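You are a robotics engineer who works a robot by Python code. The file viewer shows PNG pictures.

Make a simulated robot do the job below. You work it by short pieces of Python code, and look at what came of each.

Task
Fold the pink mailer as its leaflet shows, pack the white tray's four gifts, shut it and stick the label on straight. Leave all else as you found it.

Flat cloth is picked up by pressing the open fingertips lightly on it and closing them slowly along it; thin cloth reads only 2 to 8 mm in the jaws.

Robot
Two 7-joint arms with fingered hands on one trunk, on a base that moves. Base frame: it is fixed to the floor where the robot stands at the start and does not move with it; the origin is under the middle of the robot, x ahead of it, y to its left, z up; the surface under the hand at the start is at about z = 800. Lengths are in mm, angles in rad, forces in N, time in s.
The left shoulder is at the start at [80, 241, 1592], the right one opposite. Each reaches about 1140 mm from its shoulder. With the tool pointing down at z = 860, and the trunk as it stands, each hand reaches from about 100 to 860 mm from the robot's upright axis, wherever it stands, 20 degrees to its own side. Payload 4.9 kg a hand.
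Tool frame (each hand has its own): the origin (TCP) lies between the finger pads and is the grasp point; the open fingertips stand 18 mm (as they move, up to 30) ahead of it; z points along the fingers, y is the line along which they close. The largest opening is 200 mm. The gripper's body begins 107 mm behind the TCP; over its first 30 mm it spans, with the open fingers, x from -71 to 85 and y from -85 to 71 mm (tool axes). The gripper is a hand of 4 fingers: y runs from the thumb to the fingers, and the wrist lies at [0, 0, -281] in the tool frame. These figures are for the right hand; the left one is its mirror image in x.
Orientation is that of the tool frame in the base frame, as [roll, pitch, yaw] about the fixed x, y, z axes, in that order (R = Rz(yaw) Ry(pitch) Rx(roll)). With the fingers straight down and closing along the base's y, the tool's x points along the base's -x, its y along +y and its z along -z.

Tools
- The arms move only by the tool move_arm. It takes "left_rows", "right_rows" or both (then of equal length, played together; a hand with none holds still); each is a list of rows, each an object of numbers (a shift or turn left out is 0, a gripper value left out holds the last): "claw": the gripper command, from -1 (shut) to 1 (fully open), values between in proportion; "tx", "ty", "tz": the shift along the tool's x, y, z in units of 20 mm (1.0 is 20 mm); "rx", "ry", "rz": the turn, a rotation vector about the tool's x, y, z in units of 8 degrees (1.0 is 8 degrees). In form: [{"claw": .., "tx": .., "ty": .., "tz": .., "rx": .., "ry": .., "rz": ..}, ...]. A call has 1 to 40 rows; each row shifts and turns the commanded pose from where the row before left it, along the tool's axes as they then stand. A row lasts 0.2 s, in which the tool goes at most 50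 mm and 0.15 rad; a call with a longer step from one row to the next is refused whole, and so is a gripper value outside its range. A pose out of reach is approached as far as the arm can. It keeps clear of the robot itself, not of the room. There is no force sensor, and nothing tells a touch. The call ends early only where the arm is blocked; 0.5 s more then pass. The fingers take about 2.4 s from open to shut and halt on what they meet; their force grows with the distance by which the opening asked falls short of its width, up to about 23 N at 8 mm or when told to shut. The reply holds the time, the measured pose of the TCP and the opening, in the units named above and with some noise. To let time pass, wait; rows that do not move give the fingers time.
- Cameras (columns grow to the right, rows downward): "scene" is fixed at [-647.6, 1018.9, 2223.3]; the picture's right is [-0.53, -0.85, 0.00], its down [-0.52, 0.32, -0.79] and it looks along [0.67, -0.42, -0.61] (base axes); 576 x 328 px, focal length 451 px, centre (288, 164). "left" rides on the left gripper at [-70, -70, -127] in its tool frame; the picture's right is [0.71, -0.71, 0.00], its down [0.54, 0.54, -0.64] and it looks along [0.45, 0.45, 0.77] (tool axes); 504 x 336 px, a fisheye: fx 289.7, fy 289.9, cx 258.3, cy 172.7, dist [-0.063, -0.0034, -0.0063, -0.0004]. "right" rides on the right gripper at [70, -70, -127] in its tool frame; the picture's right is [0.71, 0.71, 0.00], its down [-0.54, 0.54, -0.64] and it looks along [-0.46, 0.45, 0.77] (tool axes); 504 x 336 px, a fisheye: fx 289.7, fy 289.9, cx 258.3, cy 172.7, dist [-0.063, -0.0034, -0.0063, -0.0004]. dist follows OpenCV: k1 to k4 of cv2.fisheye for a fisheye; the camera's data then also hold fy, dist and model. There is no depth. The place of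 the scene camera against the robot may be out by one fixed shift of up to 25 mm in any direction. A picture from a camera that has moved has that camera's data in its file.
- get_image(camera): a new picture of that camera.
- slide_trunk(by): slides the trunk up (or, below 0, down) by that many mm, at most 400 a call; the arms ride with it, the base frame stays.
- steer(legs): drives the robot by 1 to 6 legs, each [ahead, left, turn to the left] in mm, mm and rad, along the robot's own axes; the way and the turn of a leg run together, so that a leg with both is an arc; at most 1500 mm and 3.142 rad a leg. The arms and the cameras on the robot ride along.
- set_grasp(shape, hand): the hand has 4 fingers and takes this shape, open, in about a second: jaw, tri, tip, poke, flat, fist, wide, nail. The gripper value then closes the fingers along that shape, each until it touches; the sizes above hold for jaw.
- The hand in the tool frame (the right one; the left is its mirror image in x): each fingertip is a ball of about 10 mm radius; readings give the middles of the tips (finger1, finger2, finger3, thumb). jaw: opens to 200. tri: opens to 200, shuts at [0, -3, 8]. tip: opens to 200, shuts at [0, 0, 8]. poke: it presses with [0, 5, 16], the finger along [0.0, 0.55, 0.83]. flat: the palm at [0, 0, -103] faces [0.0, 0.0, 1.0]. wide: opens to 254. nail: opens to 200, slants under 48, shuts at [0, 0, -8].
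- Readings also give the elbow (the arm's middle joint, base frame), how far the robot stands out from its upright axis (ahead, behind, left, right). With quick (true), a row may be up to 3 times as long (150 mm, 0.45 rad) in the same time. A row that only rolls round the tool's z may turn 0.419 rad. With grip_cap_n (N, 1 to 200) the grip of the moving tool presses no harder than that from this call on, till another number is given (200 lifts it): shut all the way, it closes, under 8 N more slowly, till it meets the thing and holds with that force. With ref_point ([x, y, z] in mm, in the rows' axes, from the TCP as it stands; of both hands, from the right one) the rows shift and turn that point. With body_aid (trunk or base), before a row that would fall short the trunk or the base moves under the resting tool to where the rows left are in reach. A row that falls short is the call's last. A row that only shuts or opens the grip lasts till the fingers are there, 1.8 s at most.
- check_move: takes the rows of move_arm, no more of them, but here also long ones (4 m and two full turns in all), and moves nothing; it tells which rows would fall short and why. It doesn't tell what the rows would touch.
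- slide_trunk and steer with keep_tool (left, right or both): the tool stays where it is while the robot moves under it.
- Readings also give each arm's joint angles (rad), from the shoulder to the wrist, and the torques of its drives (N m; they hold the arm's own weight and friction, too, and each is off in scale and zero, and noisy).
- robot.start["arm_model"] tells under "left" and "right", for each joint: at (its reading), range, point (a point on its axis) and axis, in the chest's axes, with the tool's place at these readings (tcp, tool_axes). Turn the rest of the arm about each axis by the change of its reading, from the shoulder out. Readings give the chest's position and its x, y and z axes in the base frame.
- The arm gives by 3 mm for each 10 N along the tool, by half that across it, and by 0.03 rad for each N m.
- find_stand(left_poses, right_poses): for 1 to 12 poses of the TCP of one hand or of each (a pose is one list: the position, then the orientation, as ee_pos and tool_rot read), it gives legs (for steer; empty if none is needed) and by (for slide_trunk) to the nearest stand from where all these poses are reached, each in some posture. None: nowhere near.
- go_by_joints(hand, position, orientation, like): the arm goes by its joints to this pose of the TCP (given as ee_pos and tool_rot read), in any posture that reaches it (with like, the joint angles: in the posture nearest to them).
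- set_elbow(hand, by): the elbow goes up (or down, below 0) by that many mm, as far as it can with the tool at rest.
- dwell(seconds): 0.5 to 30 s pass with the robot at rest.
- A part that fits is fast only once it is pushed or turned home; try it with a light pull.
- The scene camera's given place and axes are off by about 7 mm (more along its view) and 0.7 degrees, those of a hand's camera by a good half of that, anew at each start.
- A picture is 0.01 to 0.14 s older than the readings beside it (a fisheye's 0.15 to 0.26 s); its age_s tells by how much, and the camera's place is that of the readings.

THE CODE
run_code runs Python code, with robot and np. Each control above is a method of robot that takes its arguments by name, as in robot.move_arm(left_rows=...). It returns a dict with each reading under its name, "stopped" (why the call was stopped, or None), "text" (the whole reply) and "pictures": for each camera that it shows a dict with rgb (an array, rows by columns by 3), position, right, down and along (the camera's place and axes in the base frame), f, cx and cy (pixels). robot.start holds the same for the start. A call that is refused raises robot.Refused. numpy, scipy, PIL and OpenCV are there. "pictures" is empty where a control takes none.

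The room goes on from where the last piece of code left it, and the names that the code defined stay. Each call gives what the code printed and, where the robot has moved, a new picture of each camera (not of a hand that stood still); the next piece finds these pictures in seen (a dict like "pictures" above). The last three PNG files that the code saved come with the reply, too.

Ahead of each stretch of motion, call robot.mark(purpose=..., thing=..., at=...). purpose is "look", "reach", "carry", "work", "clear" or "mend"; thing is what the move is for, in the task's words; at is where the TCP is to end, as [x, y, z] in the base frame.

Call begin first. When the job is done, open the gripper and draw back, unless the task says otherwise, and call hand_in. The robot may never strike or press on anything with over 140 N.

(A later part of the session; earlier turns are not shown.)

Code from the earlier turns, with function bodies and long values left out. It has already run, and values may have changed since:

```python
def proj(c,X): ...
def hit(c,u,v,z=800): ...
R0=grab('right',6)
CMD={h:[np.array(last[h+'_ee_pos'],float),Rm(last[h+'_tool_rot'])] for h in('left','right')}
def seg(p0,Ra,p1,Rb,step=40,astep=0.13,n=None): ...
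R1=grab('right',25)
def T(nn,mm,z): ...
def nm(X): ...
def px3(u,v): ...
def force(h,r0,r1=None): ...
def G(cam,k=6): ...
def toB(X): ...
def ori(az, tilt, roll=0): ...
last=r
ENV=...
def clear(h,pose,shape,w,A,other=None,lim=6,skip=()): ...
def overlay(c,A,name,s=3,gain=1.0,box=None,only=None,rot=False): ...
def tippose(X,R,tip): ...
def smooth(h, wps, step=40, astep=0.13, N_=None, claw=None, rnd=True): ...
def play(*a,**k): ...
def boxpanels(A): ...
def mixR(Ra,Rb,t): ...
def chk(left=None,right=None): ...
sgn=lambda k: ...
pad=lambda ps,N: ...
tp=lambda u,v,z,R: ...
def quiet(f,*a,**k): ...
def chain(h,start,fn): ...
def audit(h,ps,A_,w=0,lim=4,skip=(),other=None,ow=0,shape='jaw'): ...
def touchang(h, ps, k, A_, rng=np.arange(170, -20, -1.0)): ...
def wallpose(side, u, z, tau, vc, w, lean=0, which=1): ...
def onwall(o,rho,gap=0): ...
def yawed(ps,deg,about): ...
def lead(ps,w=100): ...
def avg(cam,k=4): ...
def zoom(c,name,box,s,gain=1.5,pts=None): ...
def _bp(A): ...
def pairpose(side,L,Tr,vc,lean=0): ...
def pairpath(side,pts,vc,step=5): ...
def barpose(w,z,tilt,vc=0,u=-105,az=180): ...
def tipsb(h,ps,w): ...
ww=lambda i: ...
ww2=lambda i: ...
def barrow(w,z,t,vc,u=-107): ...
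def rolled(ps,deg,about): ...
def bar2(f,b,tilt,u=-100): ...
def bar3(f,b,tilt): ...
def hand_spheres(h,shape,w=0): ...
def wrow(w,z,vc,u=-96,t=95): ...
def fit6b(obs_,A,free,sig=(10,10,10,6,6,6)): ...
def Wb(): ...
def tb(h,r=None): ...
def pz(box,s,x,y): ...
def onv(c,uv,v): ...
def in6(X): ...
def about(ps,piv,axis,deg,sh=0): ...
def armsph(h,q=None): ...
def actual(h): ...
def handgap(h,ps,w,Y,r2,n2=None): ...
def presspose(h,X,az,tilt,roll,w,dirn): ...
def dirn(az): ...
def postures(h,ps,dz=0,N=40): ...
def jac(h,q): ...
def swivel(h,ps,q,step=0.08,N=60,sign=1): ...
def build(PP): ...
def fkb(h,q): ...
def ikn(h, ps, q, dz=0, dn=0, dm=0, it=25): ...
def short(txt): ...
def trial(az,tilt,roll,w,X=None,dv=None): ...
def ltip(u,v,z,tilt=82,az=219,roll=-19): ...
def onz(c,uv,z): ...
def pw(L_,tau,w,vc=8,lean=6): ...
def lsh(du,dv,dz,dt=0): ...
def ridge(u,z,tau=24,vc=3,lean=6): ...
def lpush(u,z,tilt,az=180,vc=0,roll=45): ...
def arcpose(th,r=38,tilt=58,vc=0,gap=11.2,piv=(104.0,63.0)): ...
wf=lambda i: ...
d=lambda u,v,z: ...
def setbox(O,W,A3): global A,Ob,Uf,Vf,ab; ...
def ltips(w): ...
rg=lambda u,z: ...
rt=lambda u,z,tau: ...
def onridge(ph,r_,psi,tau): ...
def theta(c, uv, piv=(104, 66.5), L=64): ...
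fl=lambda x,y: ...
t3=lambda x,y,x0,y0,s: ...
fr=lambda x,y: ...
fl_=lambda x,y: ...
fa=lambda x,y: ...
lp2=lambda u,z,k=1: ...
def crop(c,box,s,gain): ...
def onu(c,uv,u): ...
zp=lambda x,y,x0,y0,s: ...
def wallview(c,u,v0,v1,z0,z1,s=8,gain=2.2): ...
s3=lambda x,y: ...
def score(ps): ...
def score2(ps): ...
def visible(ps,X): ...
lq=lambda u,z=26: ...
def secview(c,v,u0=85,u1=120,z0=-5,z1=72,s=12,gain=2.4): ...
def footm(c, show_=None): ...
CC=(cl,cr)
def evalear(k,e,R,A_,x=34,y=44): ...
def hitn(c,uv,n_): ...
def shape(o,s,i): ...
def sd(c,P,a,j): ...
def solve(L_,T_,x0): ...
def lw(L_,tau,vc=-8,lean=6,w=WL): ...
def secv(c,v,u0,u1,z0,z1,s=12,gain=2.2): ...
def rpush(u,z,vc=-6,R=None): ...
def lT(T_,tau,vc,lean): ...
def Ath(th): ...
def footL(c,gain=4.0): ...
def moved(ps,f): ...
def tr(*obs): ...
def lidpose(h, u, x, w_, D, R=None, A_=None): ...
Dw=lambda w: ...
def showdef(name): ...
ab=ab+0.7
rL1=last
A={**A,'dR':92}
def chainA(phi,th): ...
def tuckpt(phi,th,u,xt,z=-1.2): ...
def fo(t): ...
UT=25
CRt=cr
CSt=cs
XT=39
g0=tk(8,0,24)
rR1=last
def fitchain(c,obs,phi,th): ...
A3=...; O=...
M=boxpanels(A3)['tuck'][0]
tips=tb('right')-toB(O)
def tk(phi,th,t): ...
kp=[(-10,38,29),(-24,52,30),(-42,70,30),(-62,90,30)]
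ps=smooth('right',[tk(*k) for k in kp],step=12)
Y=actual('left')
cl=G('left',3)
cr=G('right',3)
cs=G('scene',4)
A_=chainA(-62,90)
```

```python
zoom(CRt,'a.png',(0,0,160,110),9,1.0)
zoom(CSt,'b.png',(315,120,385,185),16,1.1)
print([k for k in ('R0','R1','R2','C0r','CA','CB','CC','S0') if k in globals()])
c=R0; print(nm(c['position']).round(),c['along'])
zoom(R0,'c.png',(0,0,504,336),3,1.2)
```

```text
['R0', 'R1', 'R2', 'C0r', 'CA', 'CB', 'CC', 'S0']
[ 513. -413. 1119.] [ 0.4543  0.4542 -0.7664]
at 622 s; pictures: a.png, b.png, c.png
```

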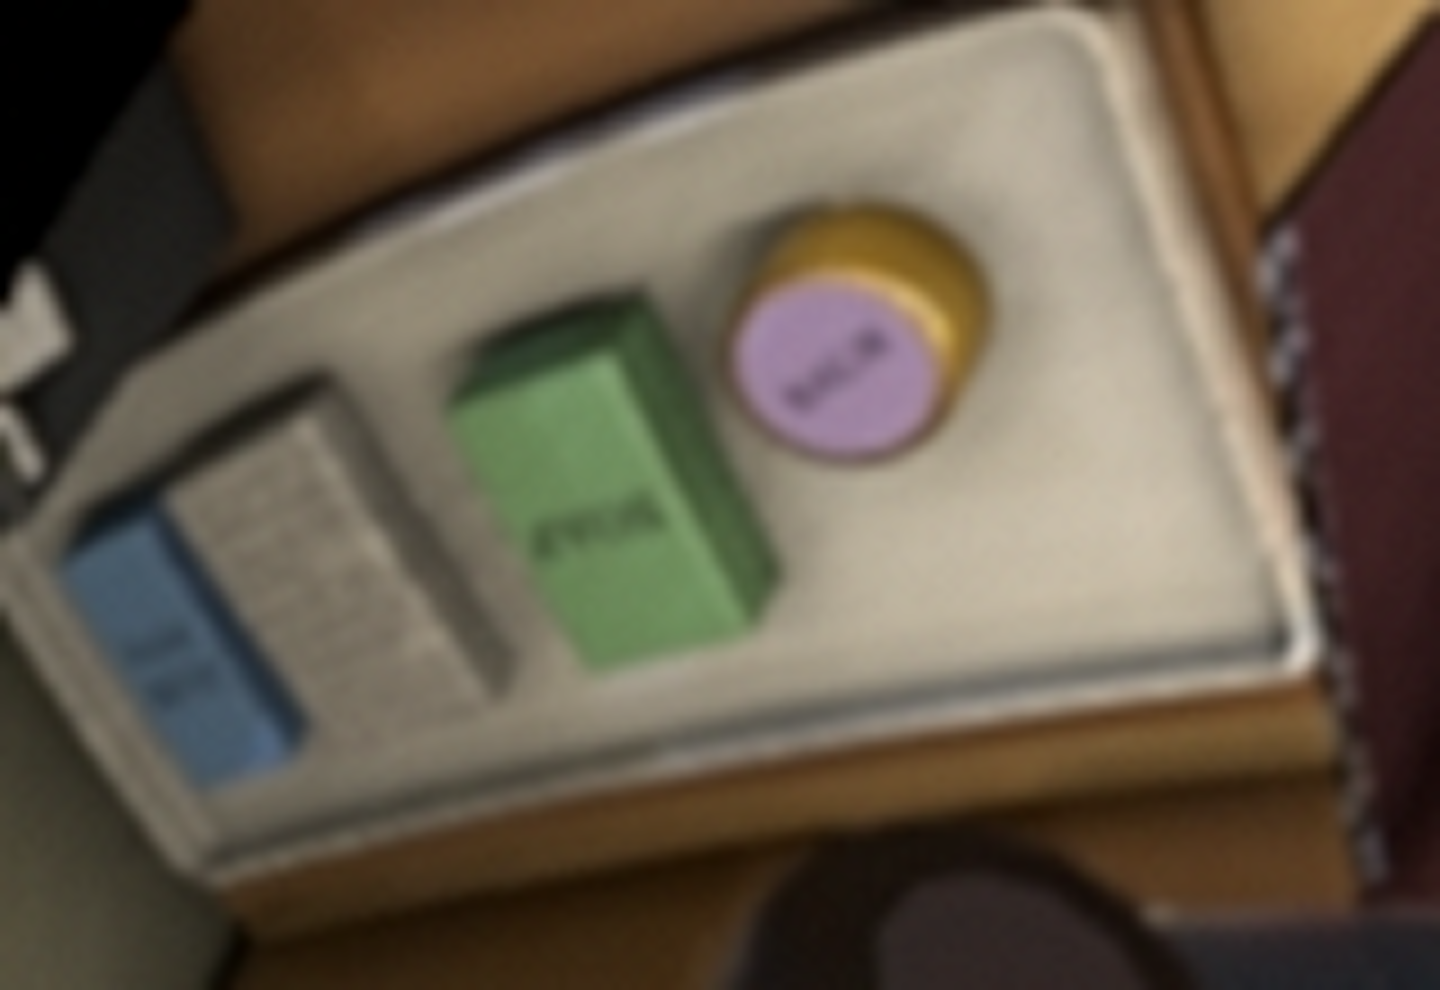

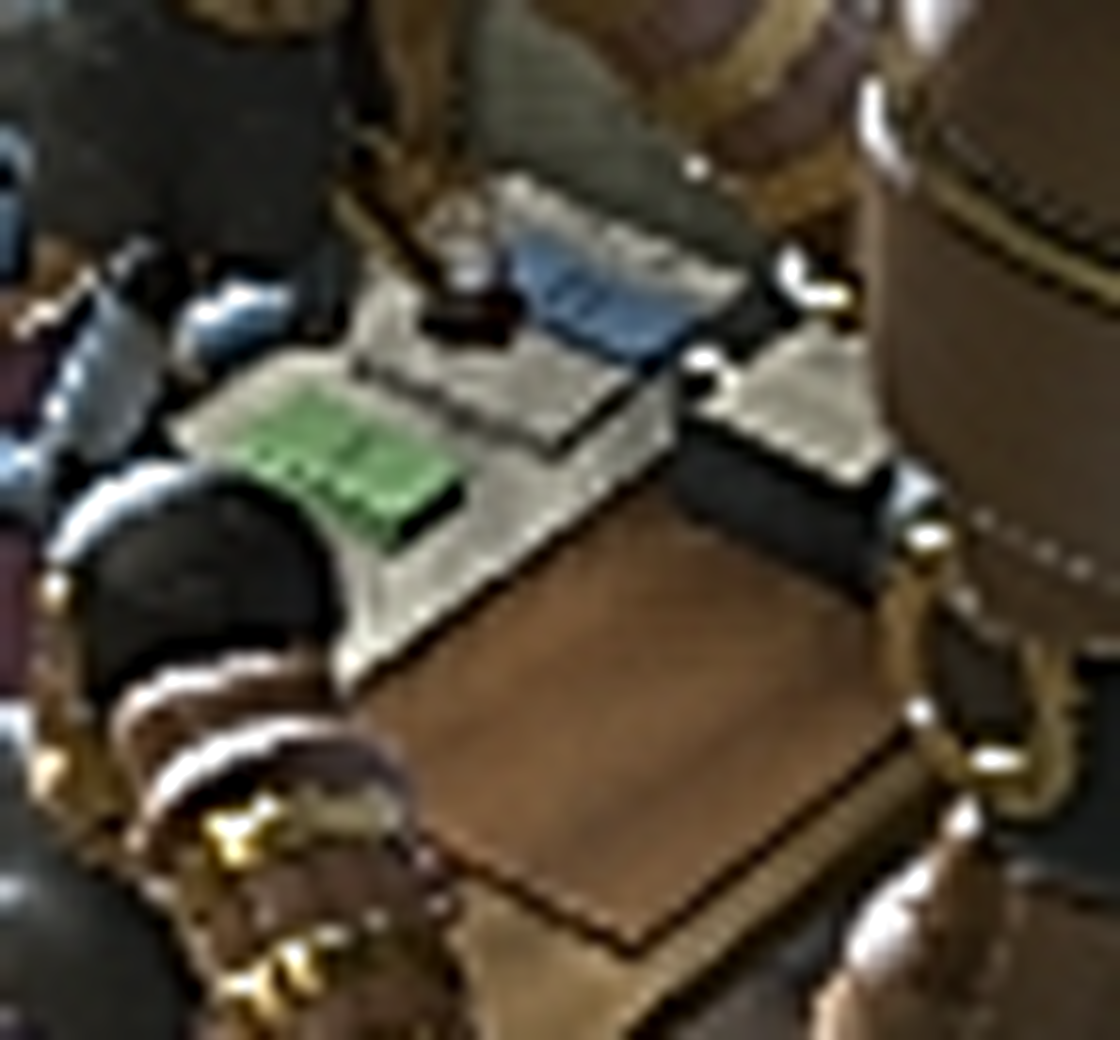

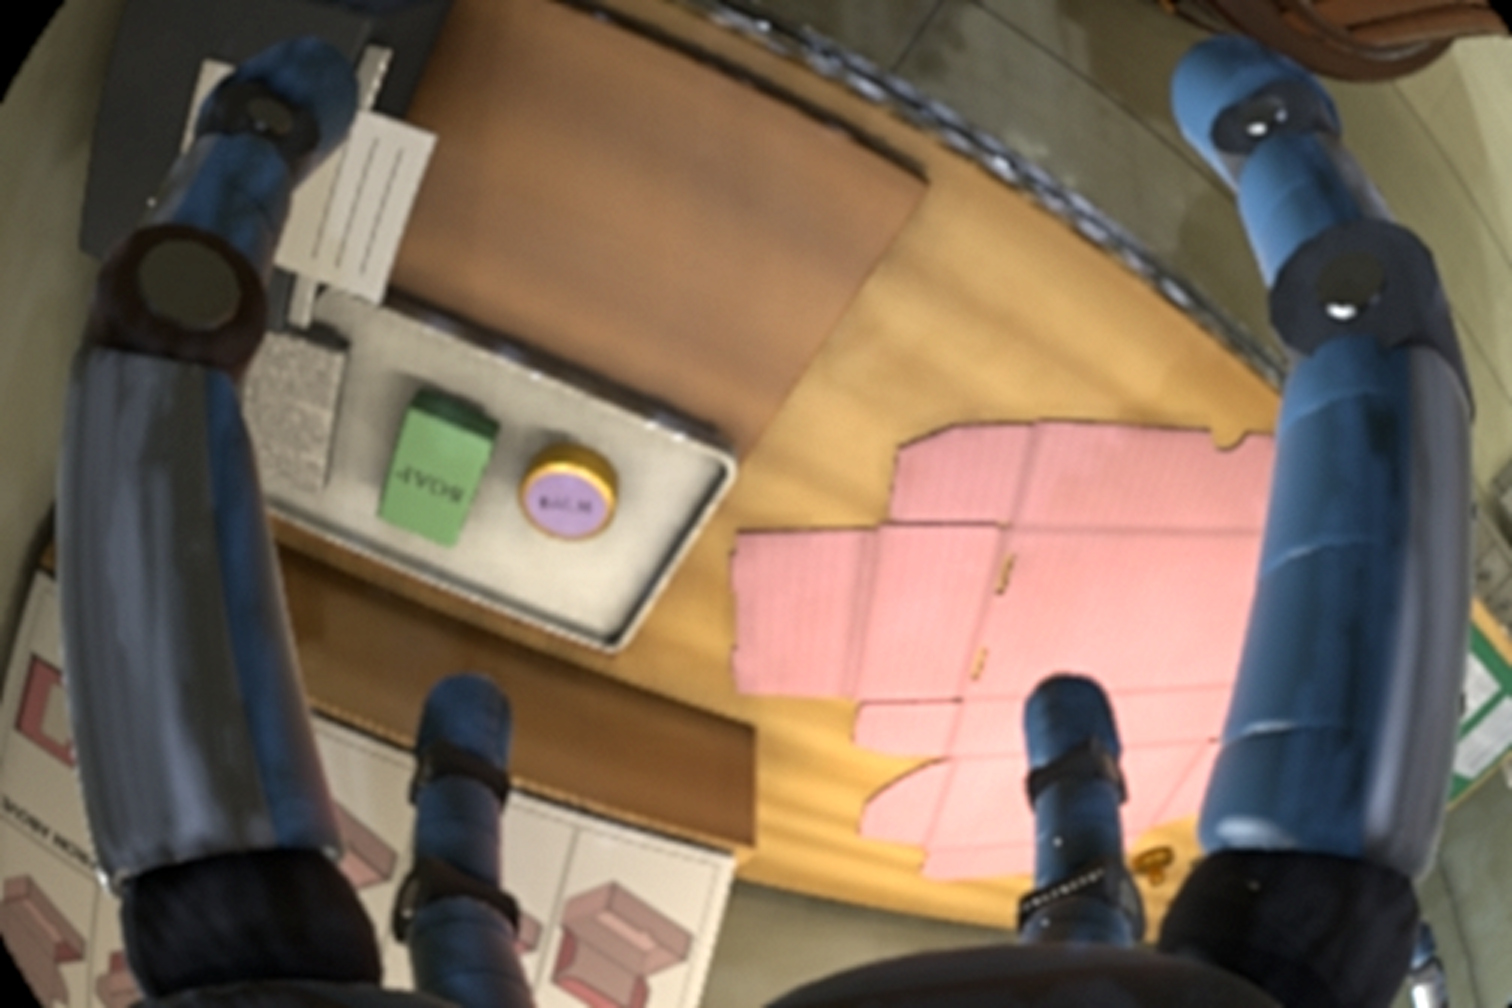

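```python
zoom(R0,'a.png',(55,0,225,200),6,1.2)
for k in ('R1','R2','C0r'):
    c=globals()[k]; print(k,nm(c['position']).round(),c['along'].round(2),proj(c,T(660,-520,850)).round(),proj(c,T(778,-570,820)).round())
for k in ('CA','CB','CC'):
    for j,c in enumerate(globals()[k]): print(k,j,nm(c['position']).round(),proj(c,T(660,-520,850)).round(),proj(c,T(778,-570,820)).round())
zoom(R1,'b.png',(0,0,504,336),3,1.2)
```

```text
R1 [ 672. -419. 1169.] [ 0.81  0.22 -0.55] [160. -90.] [139. -10.]
R2 [ 550. -317. 1014.] [ 0.58  0.46 -0.67] [-32. 146.] [ -9. 208.]
C0r [ 555. -319.  993.] [ 0.63  0.42 -0.66] [-28. 128.] [ -4. 190.]
CA 0 [ 556. -182.  923.] [99.  2.] [111.  60.]
CA 1 [ 555. -320.  994.] [-27. 129.] [ -3. 190.]
CB 0 [ 558. -187.  923.] [101.   3.] [112.  61.]
CB 1 [ 568. -376.  974.] [-62. 213.] [-29. 281.]
CC 0 [ 557. -186.  923.] [100.   3.] [112.  61.]
CC 1 [ 558. -330.  992.] [-34. 140.] [ -9. 203.]
at 622 s; pictures: a.png, b.png
```

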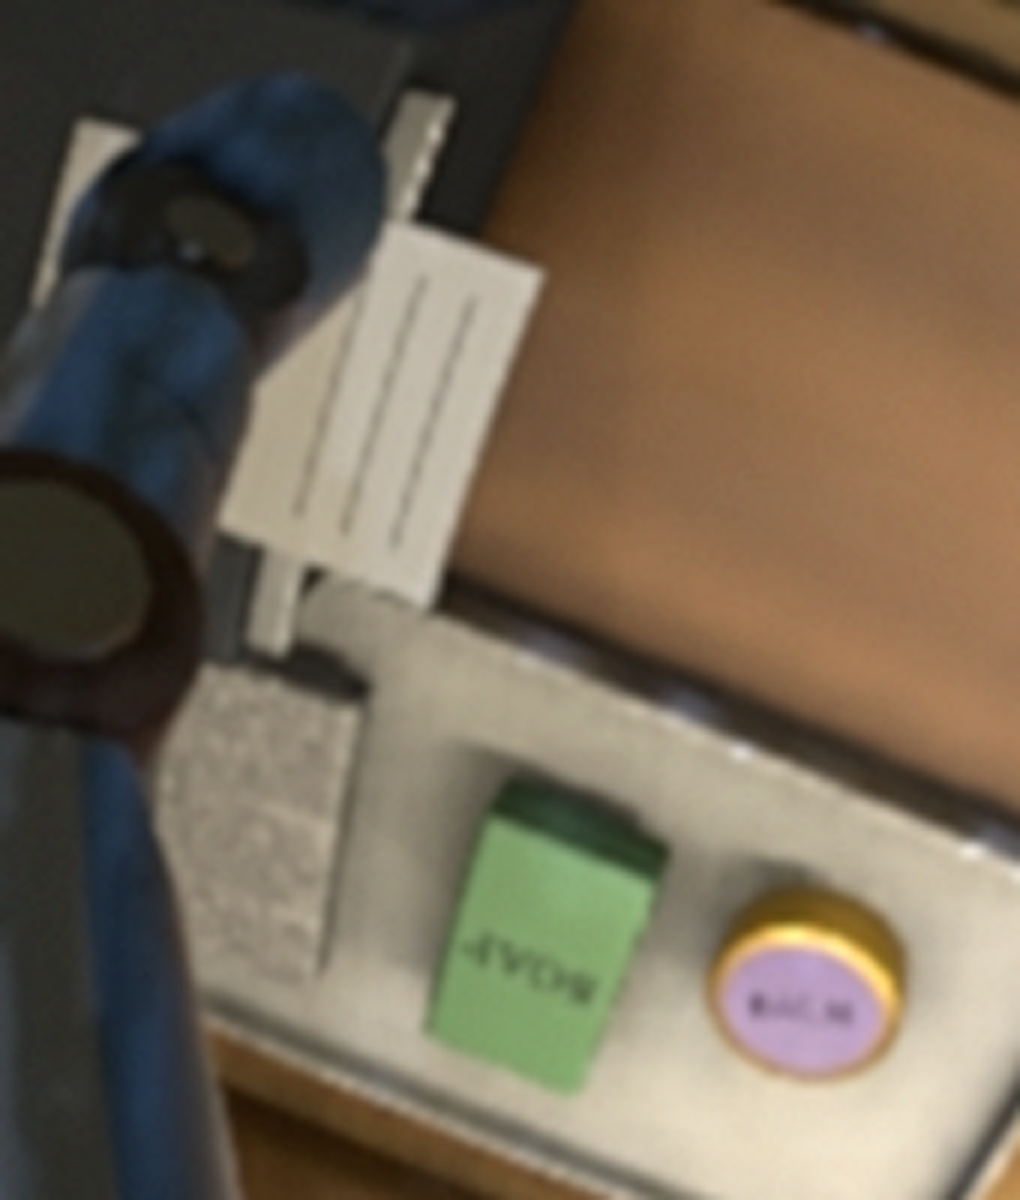

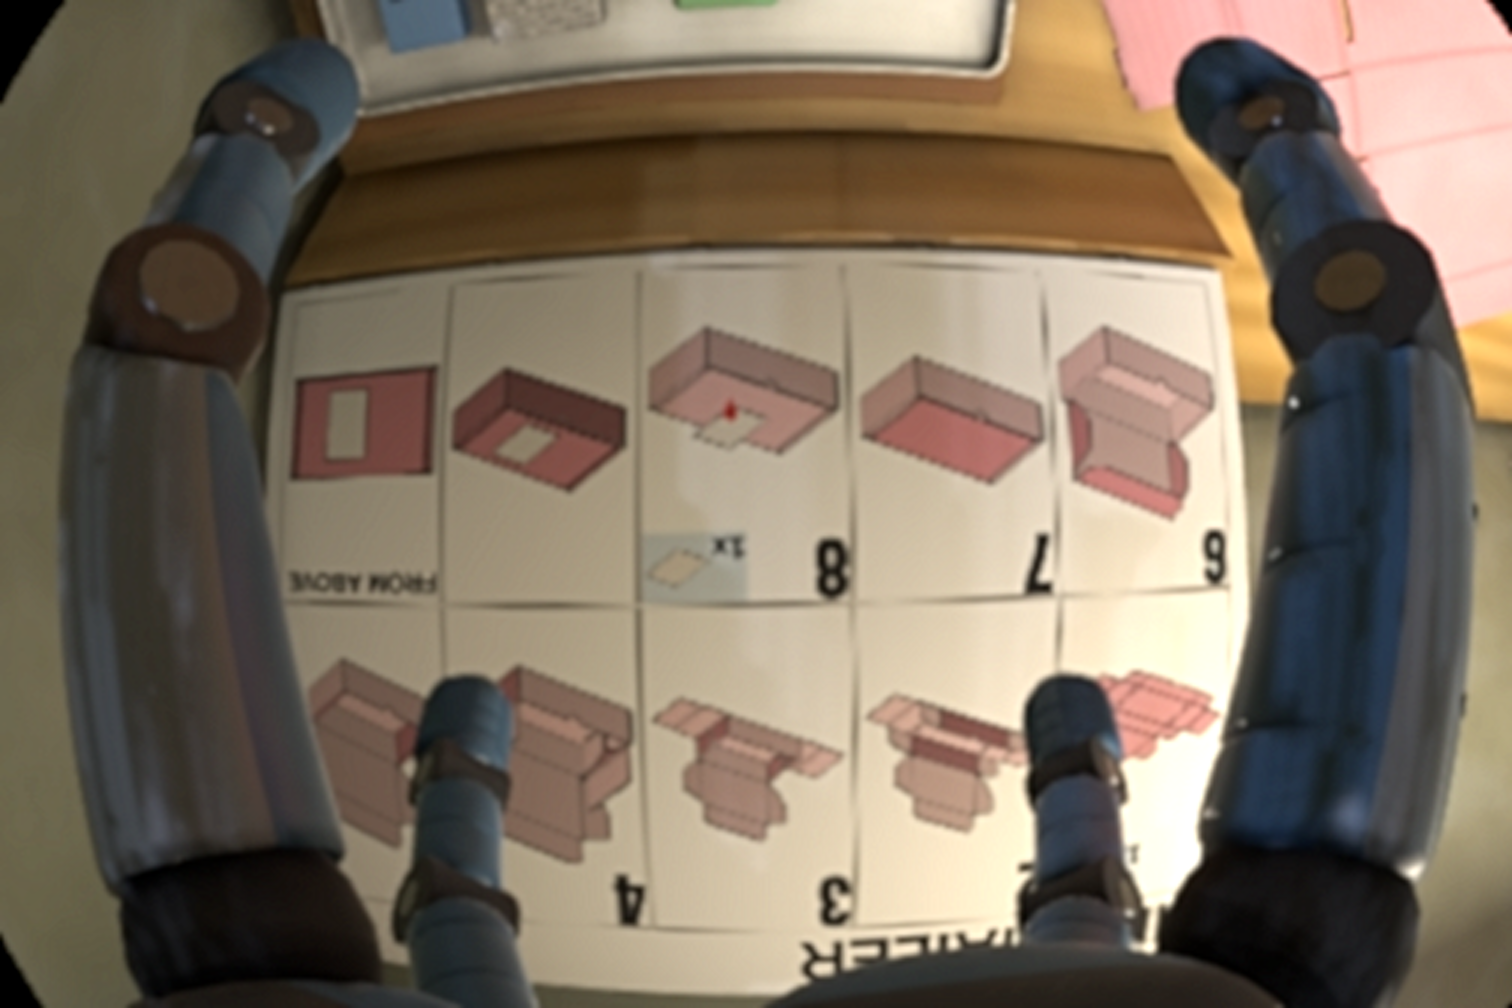

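```python
a_=lambda x,y:(R0,zp(x,y,55,0,6)); b_=lambda x,y:(CRt,zp(x,y,0,0,9))
for nme,p,q in [('soapFR',(490,815),(447,408)),('soapFL',(657,885),(615,345)),('soapBL',(580,1092),(755,622)),('soapBR',(430,1033),(592,672)),('soapFLbot',(668,848),(640,292)),('balm',(803,1008),(838,368)),('greyFL',(360,708),(305,412)),('greyBL',(315,985),(495,700)),('greyFLbot',(370,685),(328,375)),('labelBL',(428,612),(72,335)),('bar',(270,652),(35,472))]:
    print(nme,*tr(a_(*p),b_(*q)))
for nme,p,q in [('blueBL',(467,38),(290,755)),('blueBR',(392,54),(205,790)),('greyBL',(605,25),(495,700))]:
    print(nme,*tr((R1,p),b_(*q)))
for nme,q in [('blueFL',(152,505)),('blueFR',(62,572)),('greyFR',(165,490))]:
    print(nme,[nm(hit(CRt,*px3(*zp(*q,0,0,9)),z)).round(1) for z in (820,825)])
for nme,p in [('labFL',(546,272)),('labBL',(428,612)),('labFR',(82,118)),('barF',(430,95)),('labBmid',(220,527))]:
    print(nme,[nm(hit(R0,*px3(*zp(*p,55,0,6)),z)).round(1) for z in (870,880,890)])
zoom(CC[0],'a.png',(40,0,200,110),8,1.3)
```

```text
soapFR [ 743.5 -736.7  649.3] [32.1 32.1]
soapFL [ 748.6 -712.2  644.7] [30.1 30.1]
soapBL [ 801.4 -744.5  609.5] [27.6 27.6]
soapBR [ 795.4 -766.8  616.2] [29.8 29.8]
soapFLbot [ 748.3 -717.4  635.3] [30.9 30.9]
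balm [ 770.3 -700.2  625.7] [27. 27.]
greyFL [ 734.  -760.2  650.2] [34.4 34.4]
greyBL [ 794.9 -790.4  613.1] [32.2 32.2]
greyFLbot [ 734.5 -764.7  642.5] [35.1 35.1]
labelBL [ 684.2 -697.4  722.9] [32.2 32.2]
bar [ 699.9 -729.8  709.3] [33.7 33.7]
blueBL [ 735.4 -531.7  847.4] [65.8 65.8]
blueBR [ 745.1 -575.3  822.4] [67.3 67.3]
greyBL [ 725.6 -472.6  879.1] [64.2 64.2]
blueFL [array([ 650.2, -535.5,  820. ]), array([ 648.7, -529.3,  825. ])]
blueFR [array([ 650.2, -547. ,  820. ]), array([ 648.7, -540.5,  825. ])]
greyFR [array([ 649.8, -533.7,  820. ]), array([ 648.3, -527.5,  825. ])]
labFL [array([ 616.8, -606.6,  870. ]), array([ 612.6, -598.9,  880. ]), array([ 608.4, -591.1,  890. ])]
labBL [array([ 640.7, -609.6,  870. ]), array([ 635.6, -601.7,  880. ]), array([ 630.5, -593.9,  890. ])]
labFR [array([ 614. , -663.1,  870. ]), array([ 609.9, -653.1,  880. ]), array([ 605.9, -643.1,  890. ])]
barF [array([ 607.4, -623.3,  870. ]), array([ 603.6, -614.9,  880. ]), array([ 599.8, -606.4,  890. ])]
labBmid [array([ 639.6, -633.6,  870. ]), array([ 634.5, -624.8,  880. ]), array([ 629.4, -615.9,  890. ])]
at 622 s; pictures: a.png
```

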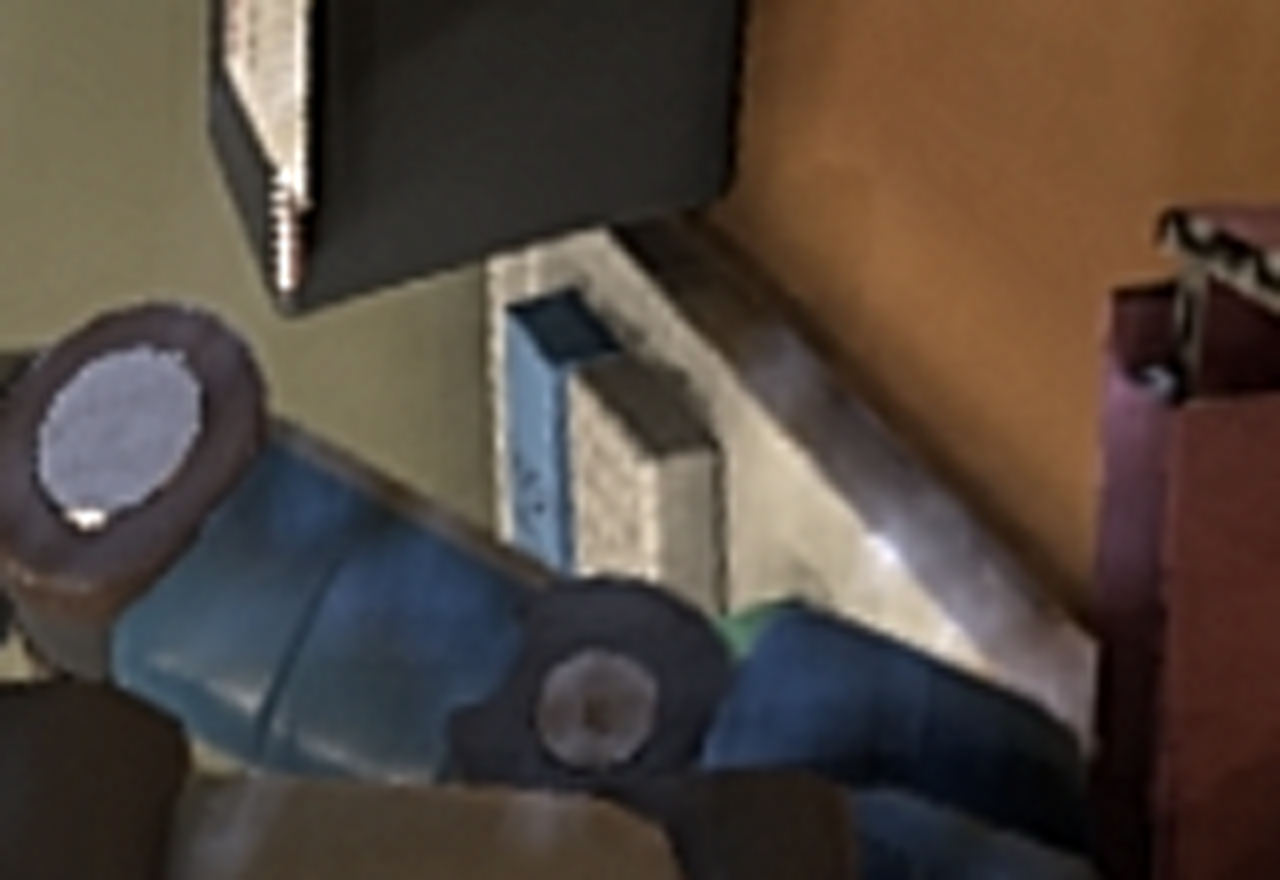

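```python
z3=lambda *a:(zp(*a)+.5)*3-.5
a_=lambda x,y:(R0,z3(x,y,55,0,6)); b_=lambda x,y:(CRt,z3(x,y,0,0,9)); c_=lambda x,y:(CC[0],z3(x,y,40,0,8))
for nme,p,q in [('soapFR',(490,815),(447,408)),('soapFL',(657,885),(615,345)),('soapBL',(580,1092),(755,622)),('soapBR',(430,1033),(592,672)),('soapFLbot',(668,848),(640,292)),('balm',(803,1008),(838,368)),('greyFL',(360,708),(305,412)),('greyBL',(315,985),(495,700)),('greyFLbot',(370,685),(328,375)),('labelBL',(428,612),(72,335)),('bar',(270,652),(35,472))]:
    print(nme,*tr(a_(*p),b_(*q)))
for nme,p,q in [('blueBL',(467,38),(290,755)),('blueBR',(392,54),(205,790)),('greyBL',(605,25),(495,700))]:
    print(nme,*tr((R1,p),b_(*q)))
for nme,p,q in [('blueFL',(560,365),(152,505)),('blueFR',(510,305),(62,572)),('greyFR',(575,375),(165,490)),('greyFL',(660,455),(305,412)),('labelBL',(305,205),(72,335))]:
    print(nme,*tr(c_(*p),b_(*q)))
print('labelBL',*tr(c_(305,205),a_(428,612)),'bar',*tr(c_(285,292),a_(270,652)))
for nme,p in [('labFL',(546,272)),('labBL',(428,612)),('labFR',(82,118)),('barF',(430,95)),('labBmid',(220,527))]:
    print(nme,[nm(hit(R0,*zp(*p,55,0,6),z)).round(1) for z in (880,890,900)])
```

```text
soapFR [ 742.3 -455.7  830. ] [3.3 3.3]
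soapFL [ 741.6 -415.9  829.2] [3.6 3.6]
soapBL [ 807.7 -414.6  829.7] [3.7 3.7]
soapBR [ 809.7 -454.3  830.6] [3.1 3.1]
soapFLbot [ 740.3 -416.9  817.2] [4. 4.]
balm [ 757.  -375.6  829.7] [3.1 3.1]
greyFL [ 733.3 -492.2  826.7] [3. 3.]
greyBL [ 816.  -487.2  825.2] [3.4 3.4]
greyFLbot [ 734.  -494.1  816.2] [3.5 3.5]
labelBL [ 665.5 -469.3  884.4] [3.3 3.3]
bar [ 686.9 -496.5  883.1] [3.1 3.1]
blueBL [ 817.  -554.4  820.1] [1.1 1.1]
blueBR [ 821.5 -594.3  815.9] [0.6 0.6]
greyBL [ 819.8 -491.9  817.8] [1.7 1.7]
blueFL [ 732.1 -535.1  832.4] [0.1 0.1]
blueFR [ 736.6 -573.7  832.2] [1. 1.]
greyFR [ 731.6 -530.5  831. ] [0.9 0.9]
greyFL [ 728.8 -487.4  828.6] [0.1 0.1]
labelBL [ 661.  -463.4  886.5] [0. 0.]
labelBL [ 665.5 -470.   886.6] [2.1 2.1] bar [ 687.3 -496.7  886.2] [0.9 0.9]
labFL [array([ 609., -472.,  880.]), array([ 604.9, -469.6,  890. ]), array([ 600.9, -467.1,  900. ])]
labBL [array([ 672.4, -471.4,  880. ]), array([ 665.7, -468.9,  890. ]), array([ 659. , -466.5,  900. ])]
labFR [array([ 611.2, -566.8,  880. ]), array([ 607.1, -560.3,  890. ]), array([ 603. , -553.9,  900. ])]
barF [array([ 589.2, -501.6,  880. ]), array([ 586. , -497.9,  890. ]), array([ 582.8, -494.2,  900. ])]
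labBmid [array([ 673.4, -514.7,  880. ]), array([ 666.7, -510.5,  890. ]), array([ 659.9, -506.2,  900. ])]
at 622 s; pictures: none, as the robot has not moved
```

```python
ENV['disp']=([583,-640,800],[692,-465,890])
Rg=ori(0,0,-45-(ab-15))   # fingers down, pairs left and right, camera in front, square to the table
print(Rg.round(2))
e1=smooth('right',[tk(-42,70,30),tk(-25,56,30)],step=18)
q=e1[-1]; e2=[(q[0],q[1],56/100-1)]
up=(q[0]-q[1][:,2]*42,q[1])
hov=(T(778,-515,935),Rg)
e3=chain('right',q,lambda:smooth('right',[up,(T(735,-270,1050),mixR(q[1],Rg,.4)),(T(765,-440,985),mixR(q[1],Rg,.85)),hov],step=30))
e3[4]=e3[4][:2]+(96/100-1,)
rp=e1+e2+e3; k0=len(e1)+2
A={**chainA(-18,50),'dR':88,'dL':91}
lw_=[tp(3,3,16,ori(232,25,-7)),tp(-8,-2,70,ori(226,27,-1)),tp(-60,-10,115,ori(212,36,13)),tp(-150,-10,125,ori(195,48,30))]
lp=[tuple(CMD['left'])]*k0+smooth('left',lw_,step=22,N_=len(rp)-k0); N_=max(len(rp),len(lp)); rp=pad(rp,N_); lp=pad(lp,N_)
audit('left',lp[k0+1:],A,0,lim=6,skip=('base','table'),other=rp[k0+1:],ow=70); audit('right',rp[len(e1)+1:],A,lambda i:56 if i<4 else 96,lim=8)
print(N_,k0,short(chk(left=lp,right=rp)))
```

```text
[[-0.87  0.5   0.  ]
 [ 0.5   0.87  0.  ]
 [ 0.    0.   -1.  ]]
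   right 0 [ 23.  87. 251.] [('tuck', 'f1tip', 6), ('tuck', 'thtip', 6)]
21 7 every row is in reach
at 622 s; pictures: scene
```

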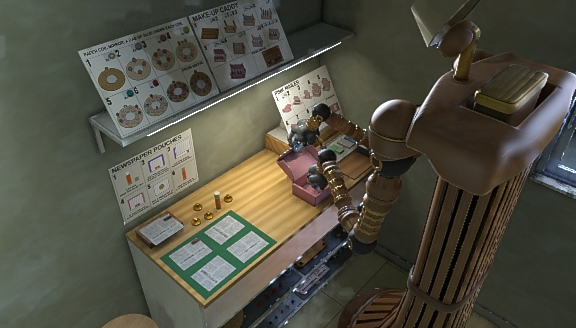

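```python
robot.mark(purpose='clear',thing='tuck flap of the lid',at=up[0].tolist())
k1=k0
play(right=rp[:k1],quiet=True)
robot.mark(purpose='reach',thing='grey gift in the white tray',at=hov[0].tolist())
play(left=lp[k1:],right=rp[k1:])
cl=G('left',4);cr=G('right',6);cs=G('scene',4)
zoom(cr,'a.png',(0,0,504,336),3,1.3); overlay(cl,A,'b.png',3,1.6); overlay(cs,A,'c.png',6,1.2,box=(250,90,400,220))
```

```text
>> right joints allow a turn about the tool's z of: [3.665, -4.363]
  >> left joints allow a turn about the tool's z of: [2.269, -3.491]
  >> right joints allow a turn about the tool's z of: [4.712, -2.618]
left [609.2 186.3 935.4] err [1.1 0.4 1.4] [ 0.3 -0.2 -0.2] w 0.0 jaw q [ 0.04  0.02  0.06  1.99  0.83 -1.72 -0.61]
right [ 884.4 -293.1  933.6] err [-0.4  3.  -1.4] [-0.1  0.2  0.1] w 95.3 jaw q [ 0.84  0.75 -0.89  1.4   0.59 -1.87 -0.7 ]
t 629.0 stopped None
at 629 s; pictures: scene, right, left, a.png, b.png, c.png
```

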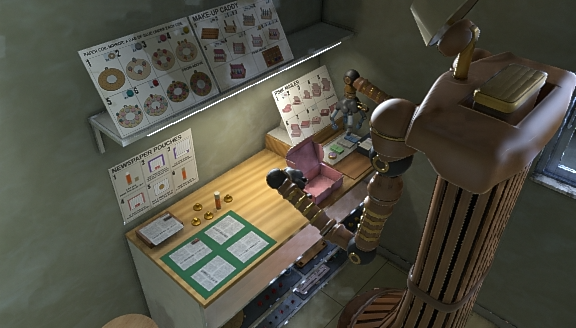

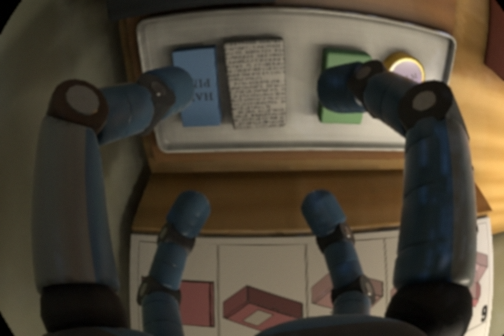

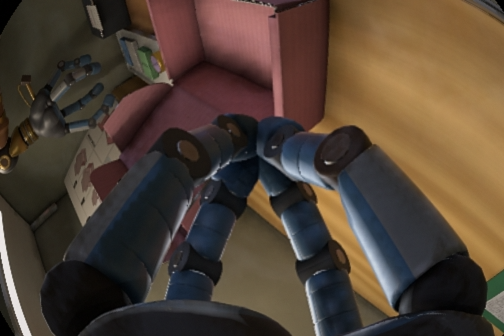

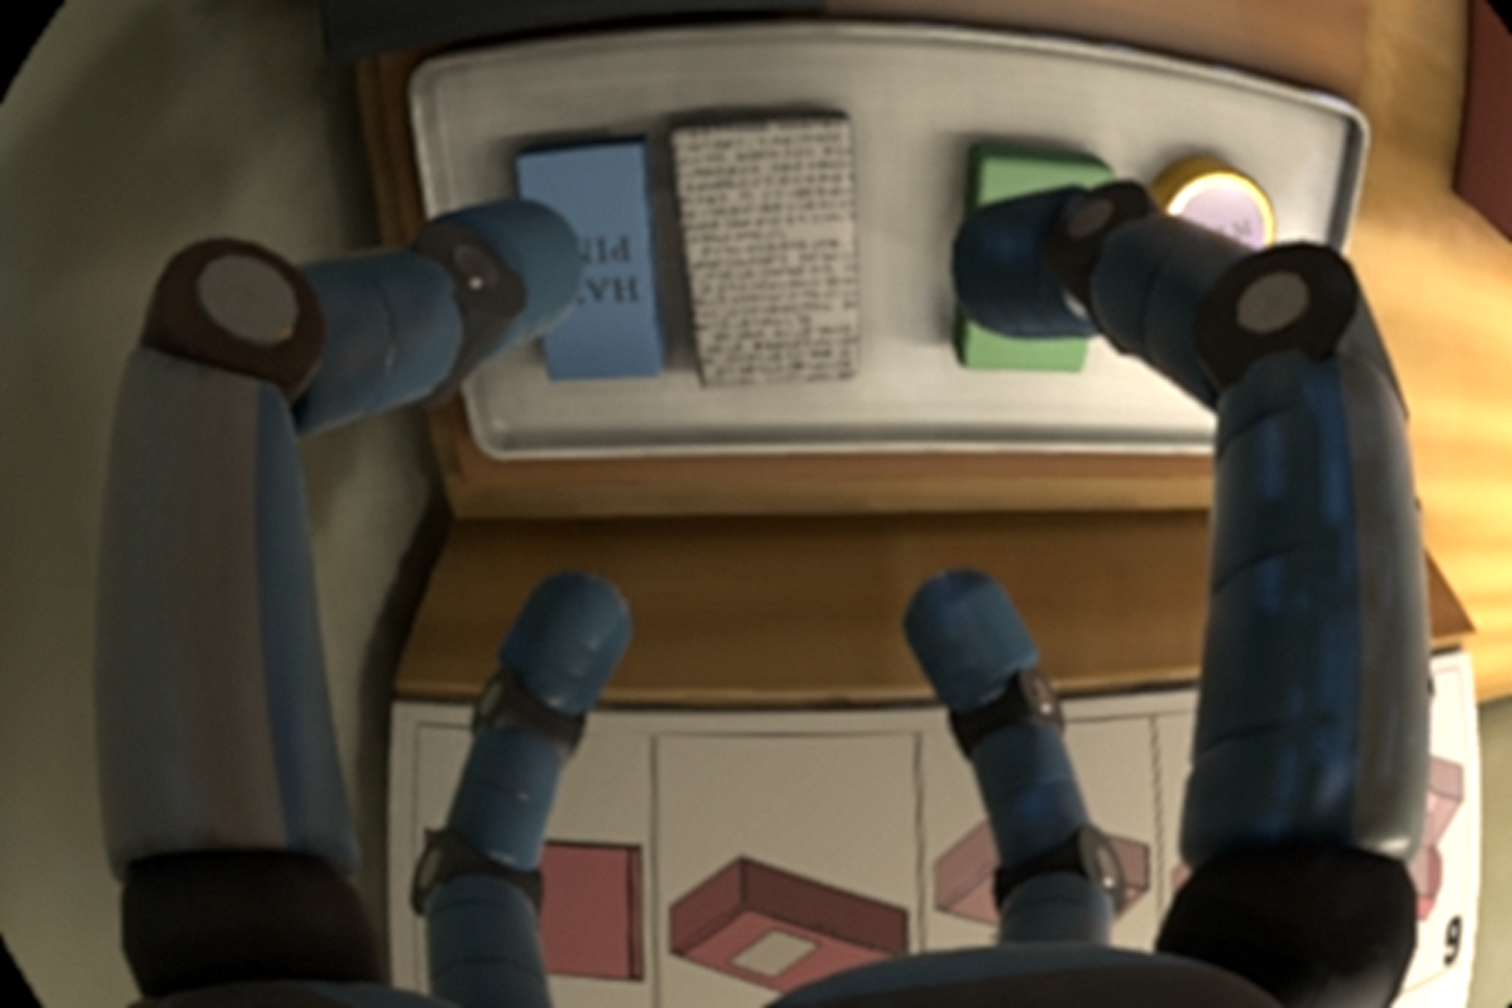

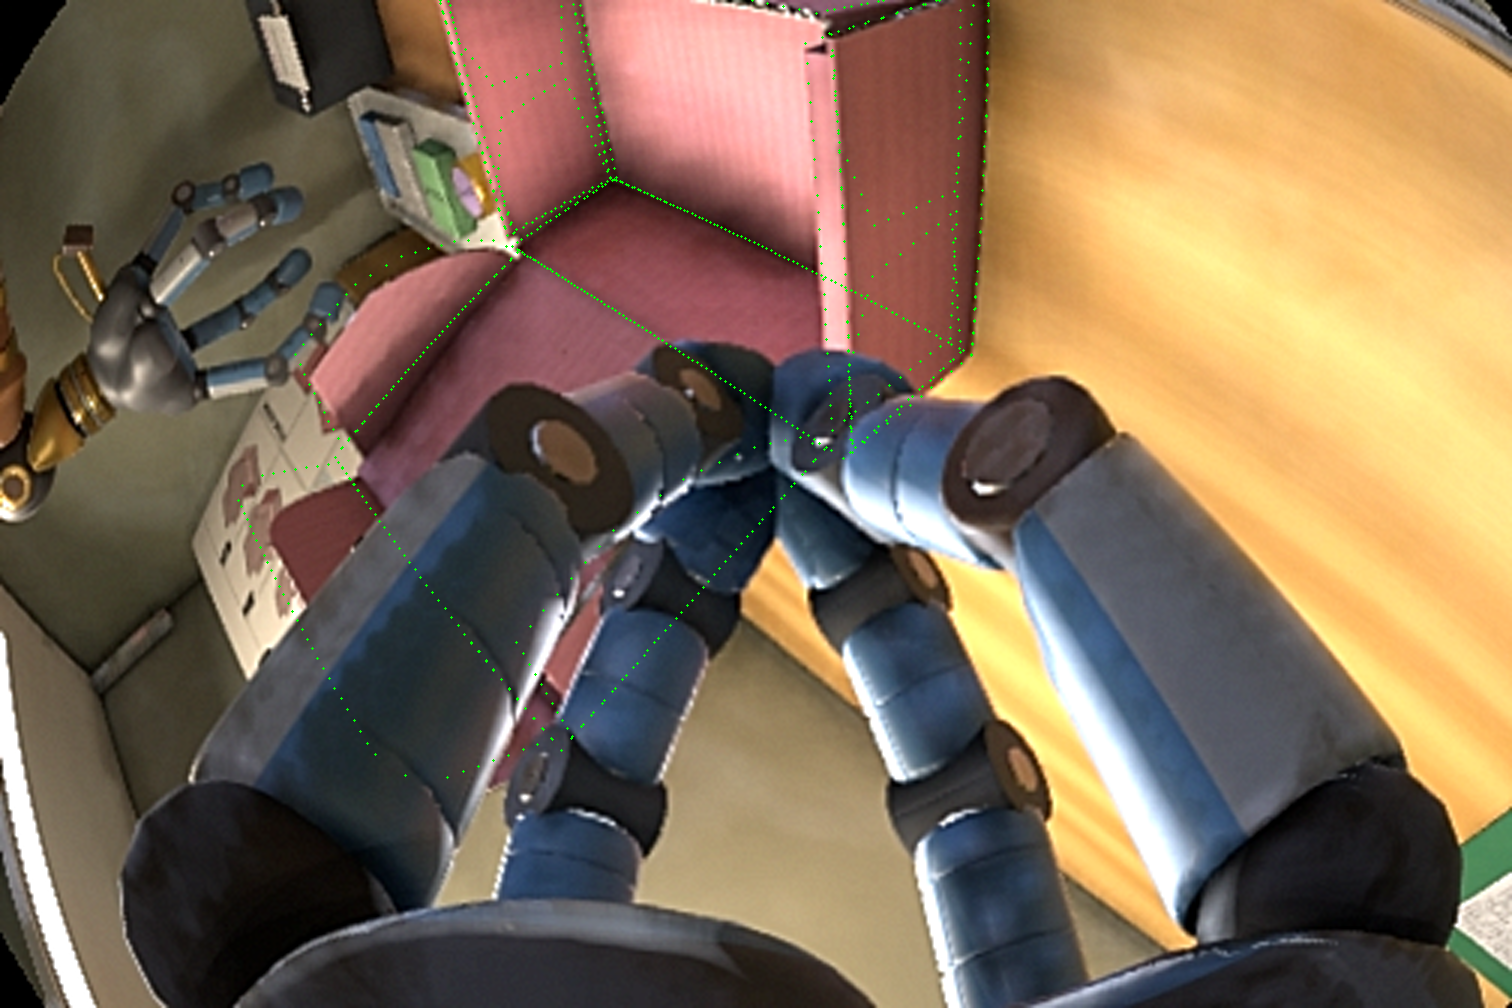

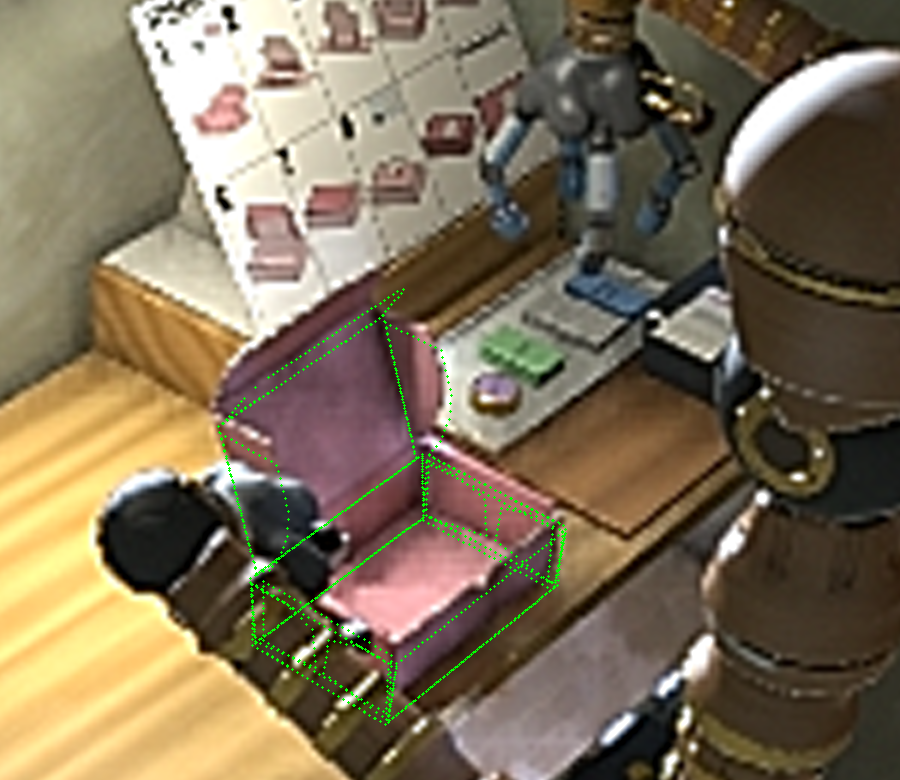

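```python
CRh=cr; CLh=cl
zoom(cr,'a.png',(130,0,300,160),8,1.5); zoom(cr,'b.png',(290,0,470,160),8,1.3); zoom(cl,'c.png',(70,0,180,100),12,1.4)
```

```text
at 629 s; pictures: a.png, b.png, c.png
```

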